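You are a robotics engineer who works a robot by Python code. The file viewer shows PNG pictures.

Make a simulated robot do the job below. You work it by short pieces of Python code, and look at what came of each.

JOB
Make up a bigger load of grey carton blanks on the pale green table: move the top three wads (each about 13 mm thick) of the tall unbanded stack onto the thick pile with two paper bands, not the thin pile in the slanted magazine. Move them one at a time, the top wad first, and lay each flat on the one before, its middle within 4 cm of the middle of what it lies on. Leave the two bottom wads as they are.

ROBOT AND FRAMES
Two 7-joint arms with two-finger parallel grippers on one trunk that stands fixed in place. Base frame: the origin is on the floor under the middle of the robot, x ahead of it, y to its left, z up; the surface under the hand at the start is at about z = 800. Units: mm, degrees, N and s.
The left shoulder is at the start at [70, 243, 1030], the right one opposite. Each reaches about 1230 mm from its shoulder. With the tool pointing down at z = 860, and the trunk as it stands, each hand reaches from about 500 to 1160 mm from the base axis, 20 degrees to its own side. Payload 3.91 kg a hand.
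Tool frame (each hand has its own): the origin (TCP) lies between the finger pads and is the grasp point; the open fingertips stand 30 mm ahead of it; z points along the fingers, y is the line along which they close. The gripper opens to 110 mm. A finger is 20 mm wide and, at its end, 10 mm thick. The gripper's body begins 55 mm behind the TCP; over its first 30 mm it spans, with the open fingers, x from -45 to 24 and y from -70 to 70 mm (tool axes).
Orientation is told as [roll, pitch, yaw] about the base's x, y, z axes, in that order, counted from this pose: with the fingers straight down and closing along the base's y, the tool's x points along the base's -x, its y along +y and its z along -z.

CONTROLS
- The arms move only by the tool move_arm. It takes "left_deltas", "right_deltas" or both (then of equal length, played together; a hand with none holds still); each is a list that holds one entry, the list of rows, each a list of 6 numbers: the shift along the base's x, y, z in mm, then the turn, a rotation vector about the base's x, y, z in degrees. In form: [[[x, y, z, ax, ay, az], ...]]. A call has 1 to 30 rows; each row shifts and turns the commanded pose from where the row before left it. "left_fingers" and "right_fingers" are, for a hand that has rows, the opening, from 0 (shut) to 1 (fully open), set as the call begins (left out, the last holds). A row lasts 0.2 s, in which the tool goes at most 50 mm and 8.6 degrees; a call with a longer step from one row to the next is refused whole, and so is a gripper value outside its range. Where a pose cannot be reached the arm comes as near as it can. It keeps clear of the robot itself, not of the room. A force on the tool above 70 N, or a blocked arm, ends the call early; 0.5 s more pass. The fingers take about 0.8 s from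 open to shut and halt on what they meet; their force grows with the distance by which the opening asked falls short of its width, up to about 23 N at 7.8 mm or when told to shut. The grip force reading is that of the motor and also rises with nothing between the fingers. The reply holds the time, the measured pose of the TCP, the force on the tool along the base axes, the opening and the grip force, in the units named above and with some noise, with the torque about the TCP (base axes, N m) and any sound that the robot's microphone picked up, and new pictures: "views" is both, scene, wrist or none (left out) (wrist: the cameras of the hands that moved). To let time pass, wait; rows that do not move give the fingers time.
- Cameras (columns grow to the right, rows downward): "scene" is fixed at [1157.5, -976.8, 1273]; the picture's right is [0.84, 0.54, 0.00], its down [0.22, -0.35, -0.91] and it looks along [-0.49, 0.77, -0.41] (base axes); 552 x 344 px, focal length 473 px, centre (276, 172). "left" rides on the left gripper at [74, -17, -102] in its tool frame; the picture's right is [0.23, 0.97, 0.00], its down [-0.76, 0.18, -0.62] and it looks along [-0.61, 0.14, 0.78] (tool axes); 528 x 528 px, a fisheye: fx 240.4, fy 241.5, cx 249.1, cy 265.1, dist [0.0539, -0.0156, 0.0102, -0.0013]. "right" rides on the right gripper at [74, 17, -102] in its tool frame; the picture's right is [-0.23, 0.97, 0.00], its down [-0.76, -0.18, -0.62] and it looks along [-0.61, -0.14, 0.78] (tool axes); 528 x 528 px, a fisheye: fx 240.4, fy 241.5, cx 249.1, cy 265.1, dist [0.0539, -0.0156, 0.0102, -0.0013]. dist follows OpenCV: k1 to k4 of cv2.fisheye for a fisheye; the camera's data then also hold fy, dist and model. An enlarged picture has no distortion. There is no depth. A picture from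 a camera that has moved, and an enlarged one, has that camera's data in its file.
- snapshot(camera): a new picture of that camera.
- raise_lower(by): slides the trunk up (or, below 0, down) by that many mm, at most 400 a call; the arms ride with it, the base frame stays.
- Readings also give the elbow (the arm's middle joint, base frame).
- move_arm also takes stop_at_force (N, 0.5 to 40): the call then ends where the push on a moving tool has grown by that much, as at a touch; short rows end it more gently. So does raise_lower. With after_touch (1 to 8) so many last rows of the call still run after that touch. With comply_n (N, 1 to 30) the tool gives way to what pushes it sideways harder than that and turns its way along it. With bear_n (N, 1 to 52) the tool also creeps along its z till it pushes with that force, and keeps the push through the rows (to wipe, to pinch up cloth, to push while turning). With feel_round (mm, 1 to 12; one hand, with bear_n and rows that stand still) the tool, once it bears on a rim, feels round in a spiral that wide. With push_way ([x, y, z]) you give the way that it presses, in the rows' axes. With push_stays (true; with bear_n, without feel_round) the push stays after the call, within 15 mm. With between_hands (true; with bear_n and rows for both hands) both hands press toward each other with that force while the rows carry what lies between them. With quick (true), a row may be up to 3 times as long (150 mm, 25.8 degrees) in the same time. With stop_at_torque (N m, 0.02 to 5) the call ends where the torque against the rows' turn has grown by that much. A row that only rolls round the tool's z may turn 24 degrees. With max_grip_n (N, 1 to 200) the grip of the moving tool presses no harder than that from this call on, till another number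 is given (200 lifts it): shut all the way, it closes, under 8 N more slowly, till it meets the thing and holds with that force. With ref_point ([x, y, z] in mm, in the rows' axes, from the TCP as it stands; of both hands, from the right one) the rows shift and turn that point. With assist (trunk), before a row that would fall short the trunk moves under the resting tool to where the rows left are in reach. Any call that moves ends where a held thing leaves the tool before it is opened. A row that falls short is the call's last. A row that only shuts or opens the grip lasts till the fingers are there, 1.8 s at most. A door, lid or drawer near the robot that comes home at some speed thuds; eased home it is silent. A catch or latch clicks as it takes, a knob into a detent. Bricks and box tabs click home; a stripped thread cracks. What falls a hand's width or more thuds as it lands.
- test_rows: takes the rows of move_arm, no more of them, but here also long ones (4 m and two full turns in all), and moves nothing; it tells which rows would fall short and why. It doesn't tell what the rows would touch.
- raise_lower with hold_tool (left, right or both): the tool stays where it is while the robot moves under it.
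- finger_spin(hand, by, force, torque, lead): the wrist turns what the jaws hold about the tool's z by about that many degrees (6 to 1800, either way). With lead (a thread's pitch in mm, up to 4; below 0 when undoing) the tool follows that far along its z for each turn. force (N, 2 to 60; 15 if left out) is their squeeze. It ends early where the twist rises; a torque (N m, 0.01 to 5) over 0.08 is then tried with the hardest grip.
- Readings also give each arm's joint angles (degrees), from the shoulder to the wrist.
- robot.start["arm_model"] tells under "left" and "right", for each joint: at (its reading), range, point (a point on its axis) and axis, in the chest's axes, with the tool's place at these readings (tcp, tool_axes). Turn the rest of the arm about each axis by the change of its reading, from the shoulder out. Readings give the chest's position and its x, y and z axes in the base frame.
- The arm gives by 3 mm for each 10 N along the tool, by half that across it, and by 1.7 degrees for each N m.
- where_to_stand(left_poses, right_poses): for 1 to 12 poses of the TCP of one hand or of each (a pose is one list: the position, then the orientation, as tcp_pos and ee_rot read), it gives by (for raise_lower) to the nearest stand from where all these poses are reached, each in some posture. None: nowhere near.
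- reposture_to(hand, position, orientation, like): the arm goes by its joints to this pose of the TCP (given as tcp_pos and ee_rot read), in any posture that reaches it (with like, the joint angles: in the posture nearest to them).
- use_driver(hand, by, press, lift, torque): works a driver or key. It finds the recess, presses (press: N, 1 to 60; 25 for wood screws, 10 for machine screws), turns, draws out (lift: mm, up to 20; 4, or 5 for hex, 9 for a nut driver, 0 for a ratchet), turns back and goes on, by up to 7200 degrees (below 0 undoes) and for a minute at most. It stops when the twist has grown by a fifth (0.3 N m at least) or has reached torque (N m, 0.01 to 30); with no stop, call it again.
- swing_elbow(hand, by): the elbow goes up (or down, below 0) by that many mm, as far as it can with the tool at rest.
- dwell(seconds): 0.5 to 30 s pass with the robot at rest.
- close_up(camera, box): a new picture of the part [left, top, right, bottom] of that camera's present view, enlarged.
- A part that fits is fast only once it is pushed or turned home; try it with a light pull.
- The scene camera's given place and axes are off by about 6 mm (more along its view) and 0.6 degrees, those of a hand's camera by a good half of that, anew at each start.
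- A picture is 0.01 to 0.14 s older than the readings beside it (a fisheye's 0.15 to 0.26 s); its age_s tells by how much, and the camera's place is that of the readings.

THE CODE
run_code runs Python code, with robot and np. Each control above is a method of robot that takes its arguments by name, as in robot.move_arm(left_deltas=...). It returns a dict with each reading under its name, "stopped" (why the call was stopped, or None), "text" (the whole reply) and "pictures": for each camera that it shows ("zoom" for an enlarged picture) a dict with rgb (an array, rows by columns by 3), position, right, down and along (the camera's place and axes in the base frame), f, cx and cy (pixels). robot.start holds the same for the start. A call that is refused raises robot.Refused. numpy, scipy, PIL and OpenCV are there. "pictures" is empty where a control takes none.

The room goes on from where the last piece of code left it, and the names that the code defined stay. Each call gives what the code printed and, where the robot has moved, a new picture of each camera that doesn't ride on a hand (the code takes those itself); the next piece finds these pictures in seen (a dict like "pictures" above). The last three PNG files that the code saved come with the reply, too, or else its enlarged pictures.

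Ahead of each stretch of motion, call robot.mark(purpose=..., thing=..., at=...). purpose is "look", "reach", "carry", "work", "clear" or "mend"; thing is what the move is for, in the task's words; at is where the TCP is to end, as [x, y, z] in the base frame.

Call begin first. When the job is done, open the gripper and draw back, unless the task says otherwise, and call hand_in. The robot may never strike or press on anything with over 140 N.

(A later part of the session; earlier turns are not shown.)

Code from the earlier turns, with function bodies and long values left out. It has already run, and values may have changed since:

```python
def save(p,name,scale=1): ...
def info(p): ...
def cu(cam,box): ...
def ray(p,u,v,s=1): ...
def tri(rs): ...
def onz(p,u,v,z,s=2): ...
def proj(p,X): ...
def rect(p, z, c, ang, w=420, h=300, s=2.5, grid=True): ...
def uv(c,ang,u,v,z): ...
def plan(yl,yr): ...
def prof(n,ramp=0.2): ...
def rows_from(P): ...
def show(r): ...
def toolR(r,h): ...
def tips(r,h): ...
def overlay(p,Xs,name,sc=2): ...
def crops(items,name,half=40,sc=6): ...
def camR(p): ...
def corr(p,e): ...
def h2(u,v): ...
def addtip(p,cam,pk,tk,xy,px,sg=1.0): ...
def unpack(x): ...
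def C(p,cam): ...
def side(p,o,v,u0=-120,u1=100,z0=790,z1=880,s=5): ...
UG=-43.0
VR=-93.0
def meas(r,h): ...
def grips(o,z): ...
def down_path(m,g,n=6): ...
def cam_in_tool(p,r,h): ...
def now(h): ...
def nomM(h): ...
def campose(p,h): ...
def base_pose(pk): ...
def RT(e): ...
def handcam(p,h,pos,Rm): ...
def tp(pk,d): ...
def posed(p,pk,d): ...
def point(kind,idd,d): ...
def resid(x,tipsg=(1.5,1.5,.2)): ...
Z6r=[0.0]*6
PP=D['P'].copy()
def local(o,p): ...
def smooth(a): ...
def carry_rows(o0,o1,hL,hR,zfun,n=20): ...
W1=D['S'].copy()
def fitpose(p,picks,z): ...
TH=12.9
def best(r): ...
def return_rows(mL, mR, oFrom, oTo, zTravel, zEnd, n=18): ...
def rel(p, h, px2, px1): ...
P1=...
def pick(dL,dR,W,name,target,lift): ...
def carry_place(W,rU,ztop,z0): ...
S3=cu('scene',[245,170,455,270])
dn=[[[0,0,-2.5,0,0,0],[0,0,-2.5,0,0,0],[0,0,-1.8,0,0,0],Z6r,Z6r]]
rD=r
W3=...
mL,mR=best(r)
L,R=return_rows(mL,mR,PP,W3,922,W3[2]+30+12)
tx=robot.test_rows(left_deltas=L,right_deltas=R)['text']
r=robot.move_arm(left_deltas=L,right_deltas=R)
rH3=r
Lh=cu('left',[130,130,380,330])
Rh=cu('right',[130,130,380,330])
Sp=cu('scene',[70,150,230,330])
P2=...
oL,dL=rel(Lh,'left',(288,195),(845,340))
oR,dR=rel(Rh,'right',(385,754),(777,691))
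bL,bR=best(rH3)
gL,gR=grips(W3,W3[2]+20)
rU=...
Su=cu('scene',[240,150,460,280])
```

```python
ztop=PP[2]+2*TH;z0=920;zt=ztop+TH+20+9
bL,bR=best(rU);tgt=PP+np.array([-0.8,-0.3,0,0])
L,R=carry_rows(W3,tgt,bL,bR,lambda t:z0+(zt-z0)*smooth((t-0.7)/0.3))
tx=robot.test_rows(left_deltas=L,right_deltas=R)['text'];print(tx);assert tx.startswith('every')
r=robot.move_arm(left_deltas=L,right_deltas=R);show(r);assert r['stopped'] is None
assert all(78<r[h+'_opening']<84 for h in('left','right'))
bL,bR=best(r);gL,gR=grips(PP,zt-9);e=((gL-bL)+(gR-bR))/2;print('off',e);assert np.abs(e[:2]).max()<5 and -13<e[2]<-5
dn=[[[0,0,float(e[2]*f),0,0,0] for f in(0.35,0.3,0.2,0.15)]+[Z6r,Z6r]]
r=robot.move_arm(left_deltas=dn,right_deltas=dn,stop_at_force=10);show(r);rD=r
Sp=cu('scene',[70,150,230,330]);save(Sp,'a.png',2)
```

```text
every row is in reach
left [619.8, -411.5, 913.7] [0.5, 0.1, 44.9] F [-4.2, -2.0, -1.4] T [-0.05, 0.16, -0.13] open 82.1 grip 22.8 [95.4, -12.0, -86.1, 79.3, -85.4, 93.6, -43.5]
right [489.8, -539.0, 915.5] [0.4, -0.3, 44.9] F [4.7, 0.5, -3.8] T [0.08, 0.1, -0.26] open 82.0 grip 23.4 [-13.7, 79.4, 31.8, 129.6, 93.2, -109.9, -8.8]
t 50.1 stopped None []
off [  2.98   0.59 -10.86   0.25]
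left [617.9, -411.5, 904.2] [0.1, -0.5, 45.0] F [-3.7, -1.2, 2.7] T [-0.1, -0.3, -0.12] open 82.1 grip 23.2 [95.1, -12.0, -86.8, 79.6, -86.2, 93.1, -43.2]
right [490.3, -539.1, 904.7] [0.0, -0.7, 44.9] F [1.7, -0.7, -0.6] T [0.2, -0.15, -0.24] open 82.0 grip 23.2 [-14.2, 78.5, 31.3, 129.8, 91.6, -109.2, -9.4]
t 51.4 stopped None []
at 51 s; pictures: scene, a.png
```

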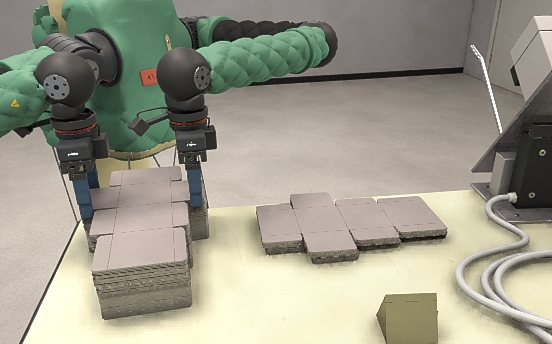

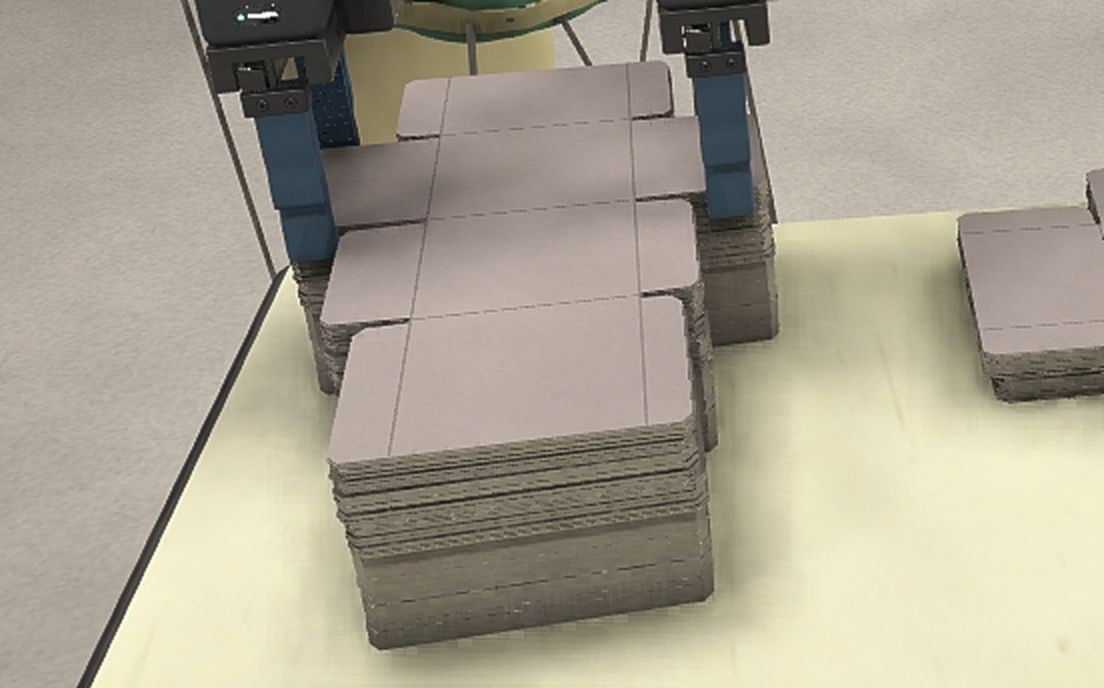

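```python
mL,mR=best(rD)
robot.mark(purpose='clear',thing='third wad, now on the banded pile',at=(mR[:3]+[0,0,120]).tolist())
r=robot.move_arm(left_deltas=[[Z6r,Z6r]],right_deltas=[[Z6r,Z6r]],left_fingers=1,right_fingers=1);show(r)
assert min(r['left_opening'],r['right_opening'])>95
up=[[[0,0,float(z),0,0,0] for z in np.diff(prof(7,0.35))*120]]
print(robot.test_rows(left_deltas=up,right_deltas=up)['text'])
r=robot.move_arm(left_deltas=up,right_deltas=up);show(r)
Sp=cu('scene',[70,150,230,330]);save(Sp,'a.png',2)
S4=cu('scene',[240,160,460,280]);save(S4,'b.png',2)
Rf=robot.snapshot(camera='right')['pictures']['right'];save(Rf,'c.png',2)
```

```text
left [618.3, -411.8, 904.4] [0.2, -0.5, 44.9] F [0.6, -0.6, 1.1] T [-0.01, 0.02, 0.0] open 109.8 grip 0.2 [95.1, -12.1, -86.7, 79.4, -86.1, 93.2, -43.4]
right [490.4, -539.0, 902.9] [0.3, 0.0, 44.9] F [-0.9, -0.2, -1.3] T [0.02, -0.01, -0.03] open 109.9 grip 0.1 [-14.3, 78.9, 31.1, 129.8, 91.7, -109.4, -9.2]
t 53.6 stopped None []
every row is in reach
left [620.6, -411.0, 1021.1] [0.1, -0.1, 45.2] F [0.3, -0.8, -0.5] T [-0.02, 0.0, -0.01] open 109.8 grip 0.2 [101.7, -12.6, -80.8, 76.0, -80.9, 98.9, -44.5]
right [489.7, -537.0, 1022.8] [0.3, -0.1, 44.9] F [0.2, 0.5, -0.5] T [0.02, -0.02, -0.01] open 109.9 grip 0.1 [-7.3, 87.4, 34.1, 126.1, 104.0, -112.8, -7.0]
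t 55.6 stopped None []
at 56 s; pictures: scene, a.png, b.png, c.png
```

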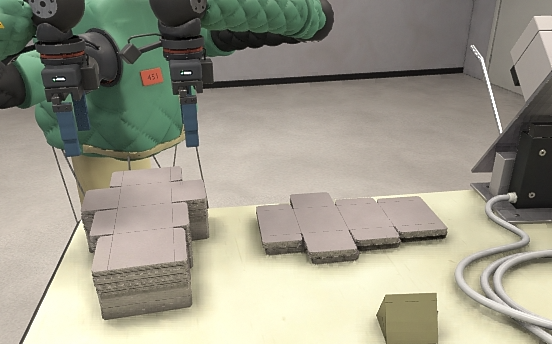

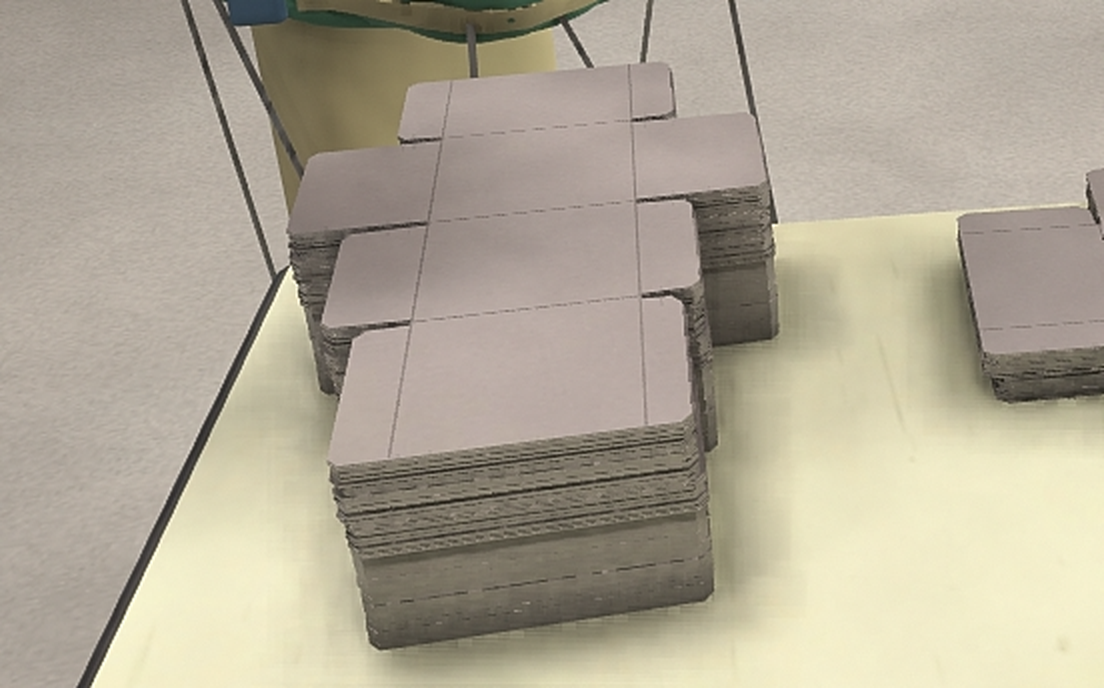

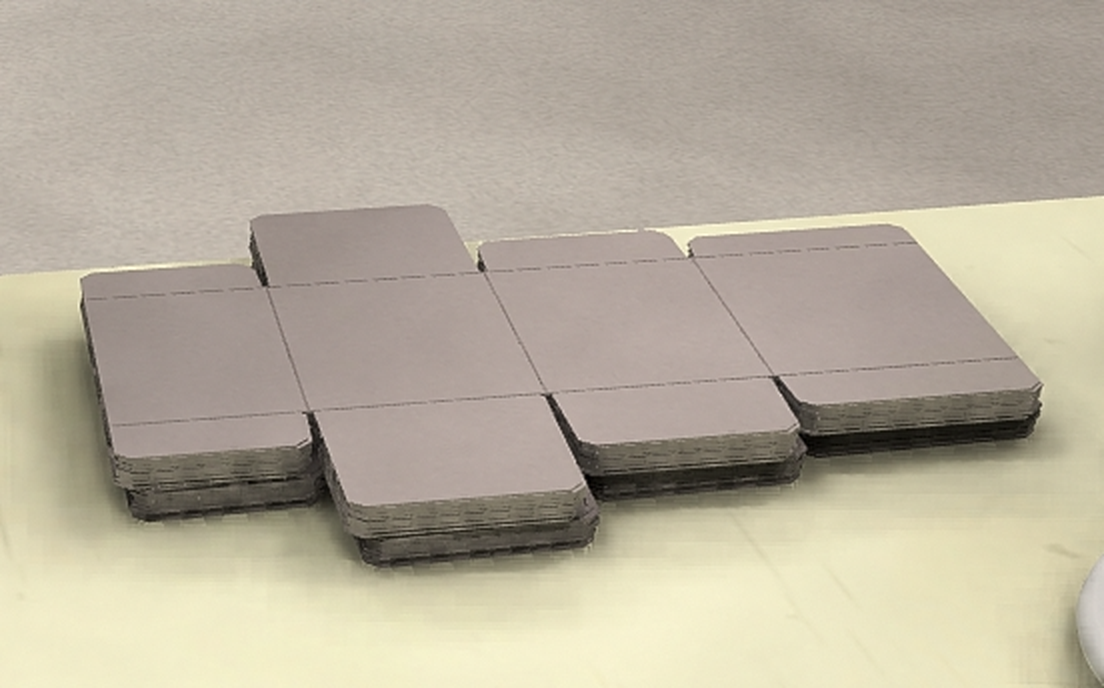

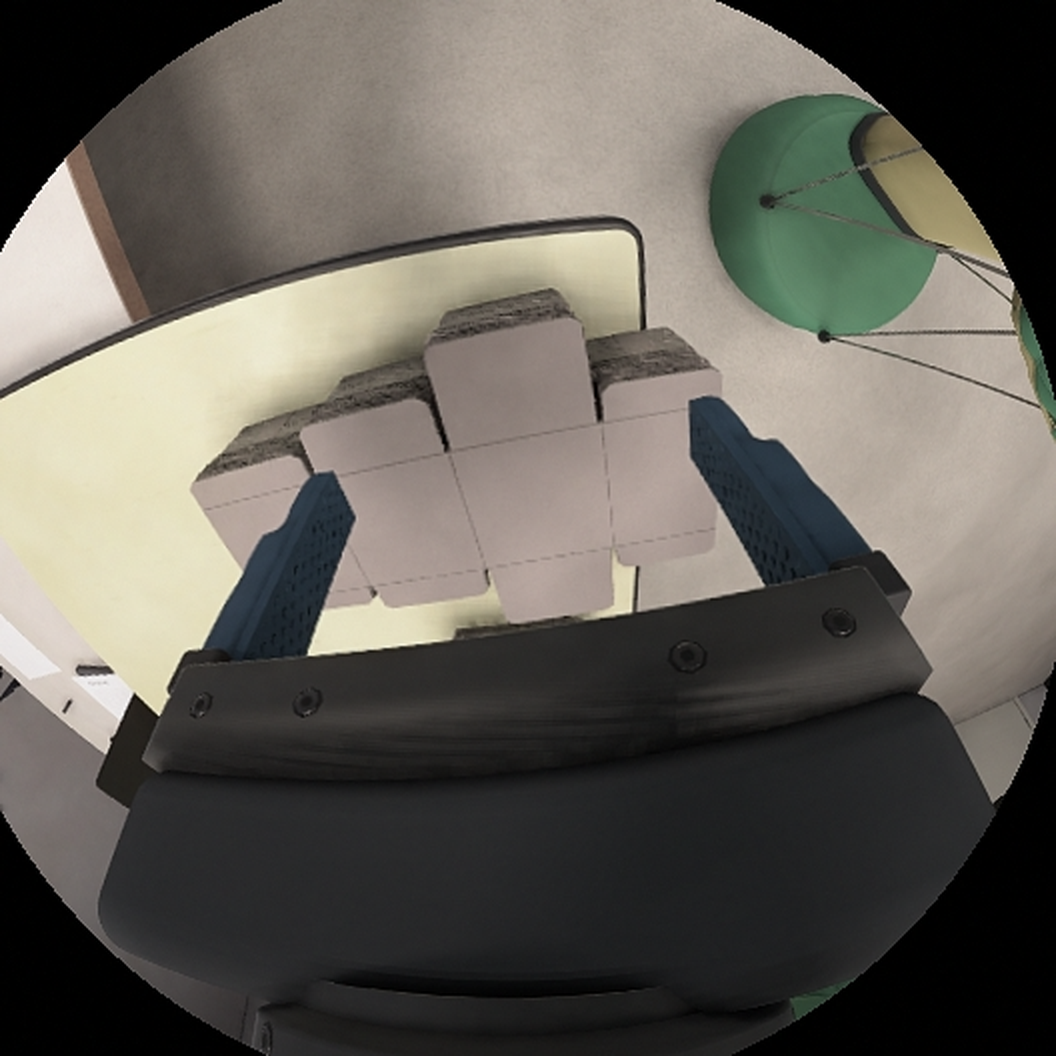

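```python
P3=fitpose(C(Sp,'scene'),{'A1':(632,121),'B1':(443,139),'A2':(636,200),'B2':(428,222),'A3':(640,296),'B3':(411,321)},PP[2]+3*TH)
for a,b,n in((P1,PP,'wad1 on pile'),(P2,P1,'wad2 on wad1'),(P3,P2,'wad3 on wad2')): print(n,np.linalg.norm((a-b)[:2]).round(1),'mm',(a-b)[3].round(2),'deg')
print(fitpose(C(S4,'scene'),{'A1':(266,286),'B1':(308,411),'A2':(483,272),'B2':(548,393),'A3':(692,258),'B3':(775,376)},W1[2]-3*TH),W1)
```

```text
fit err 0.75 scale 0.9963
wad1 on pile 0.8 mm 0.07 deg
wad2 on wad1 1.3 mm -0.24 deg
wad3 on wad2 1.3 mm -0.41 deg
fit err 0.49 scale 1.0012
[ 851.99 -269.84  825.26   39.64] [ 849.91 -271.62  863.96   39.5 ]
at 56 s; pictures: none, as the robot has not moved
```

Request:
hand_in()

```text
Handed in.
```

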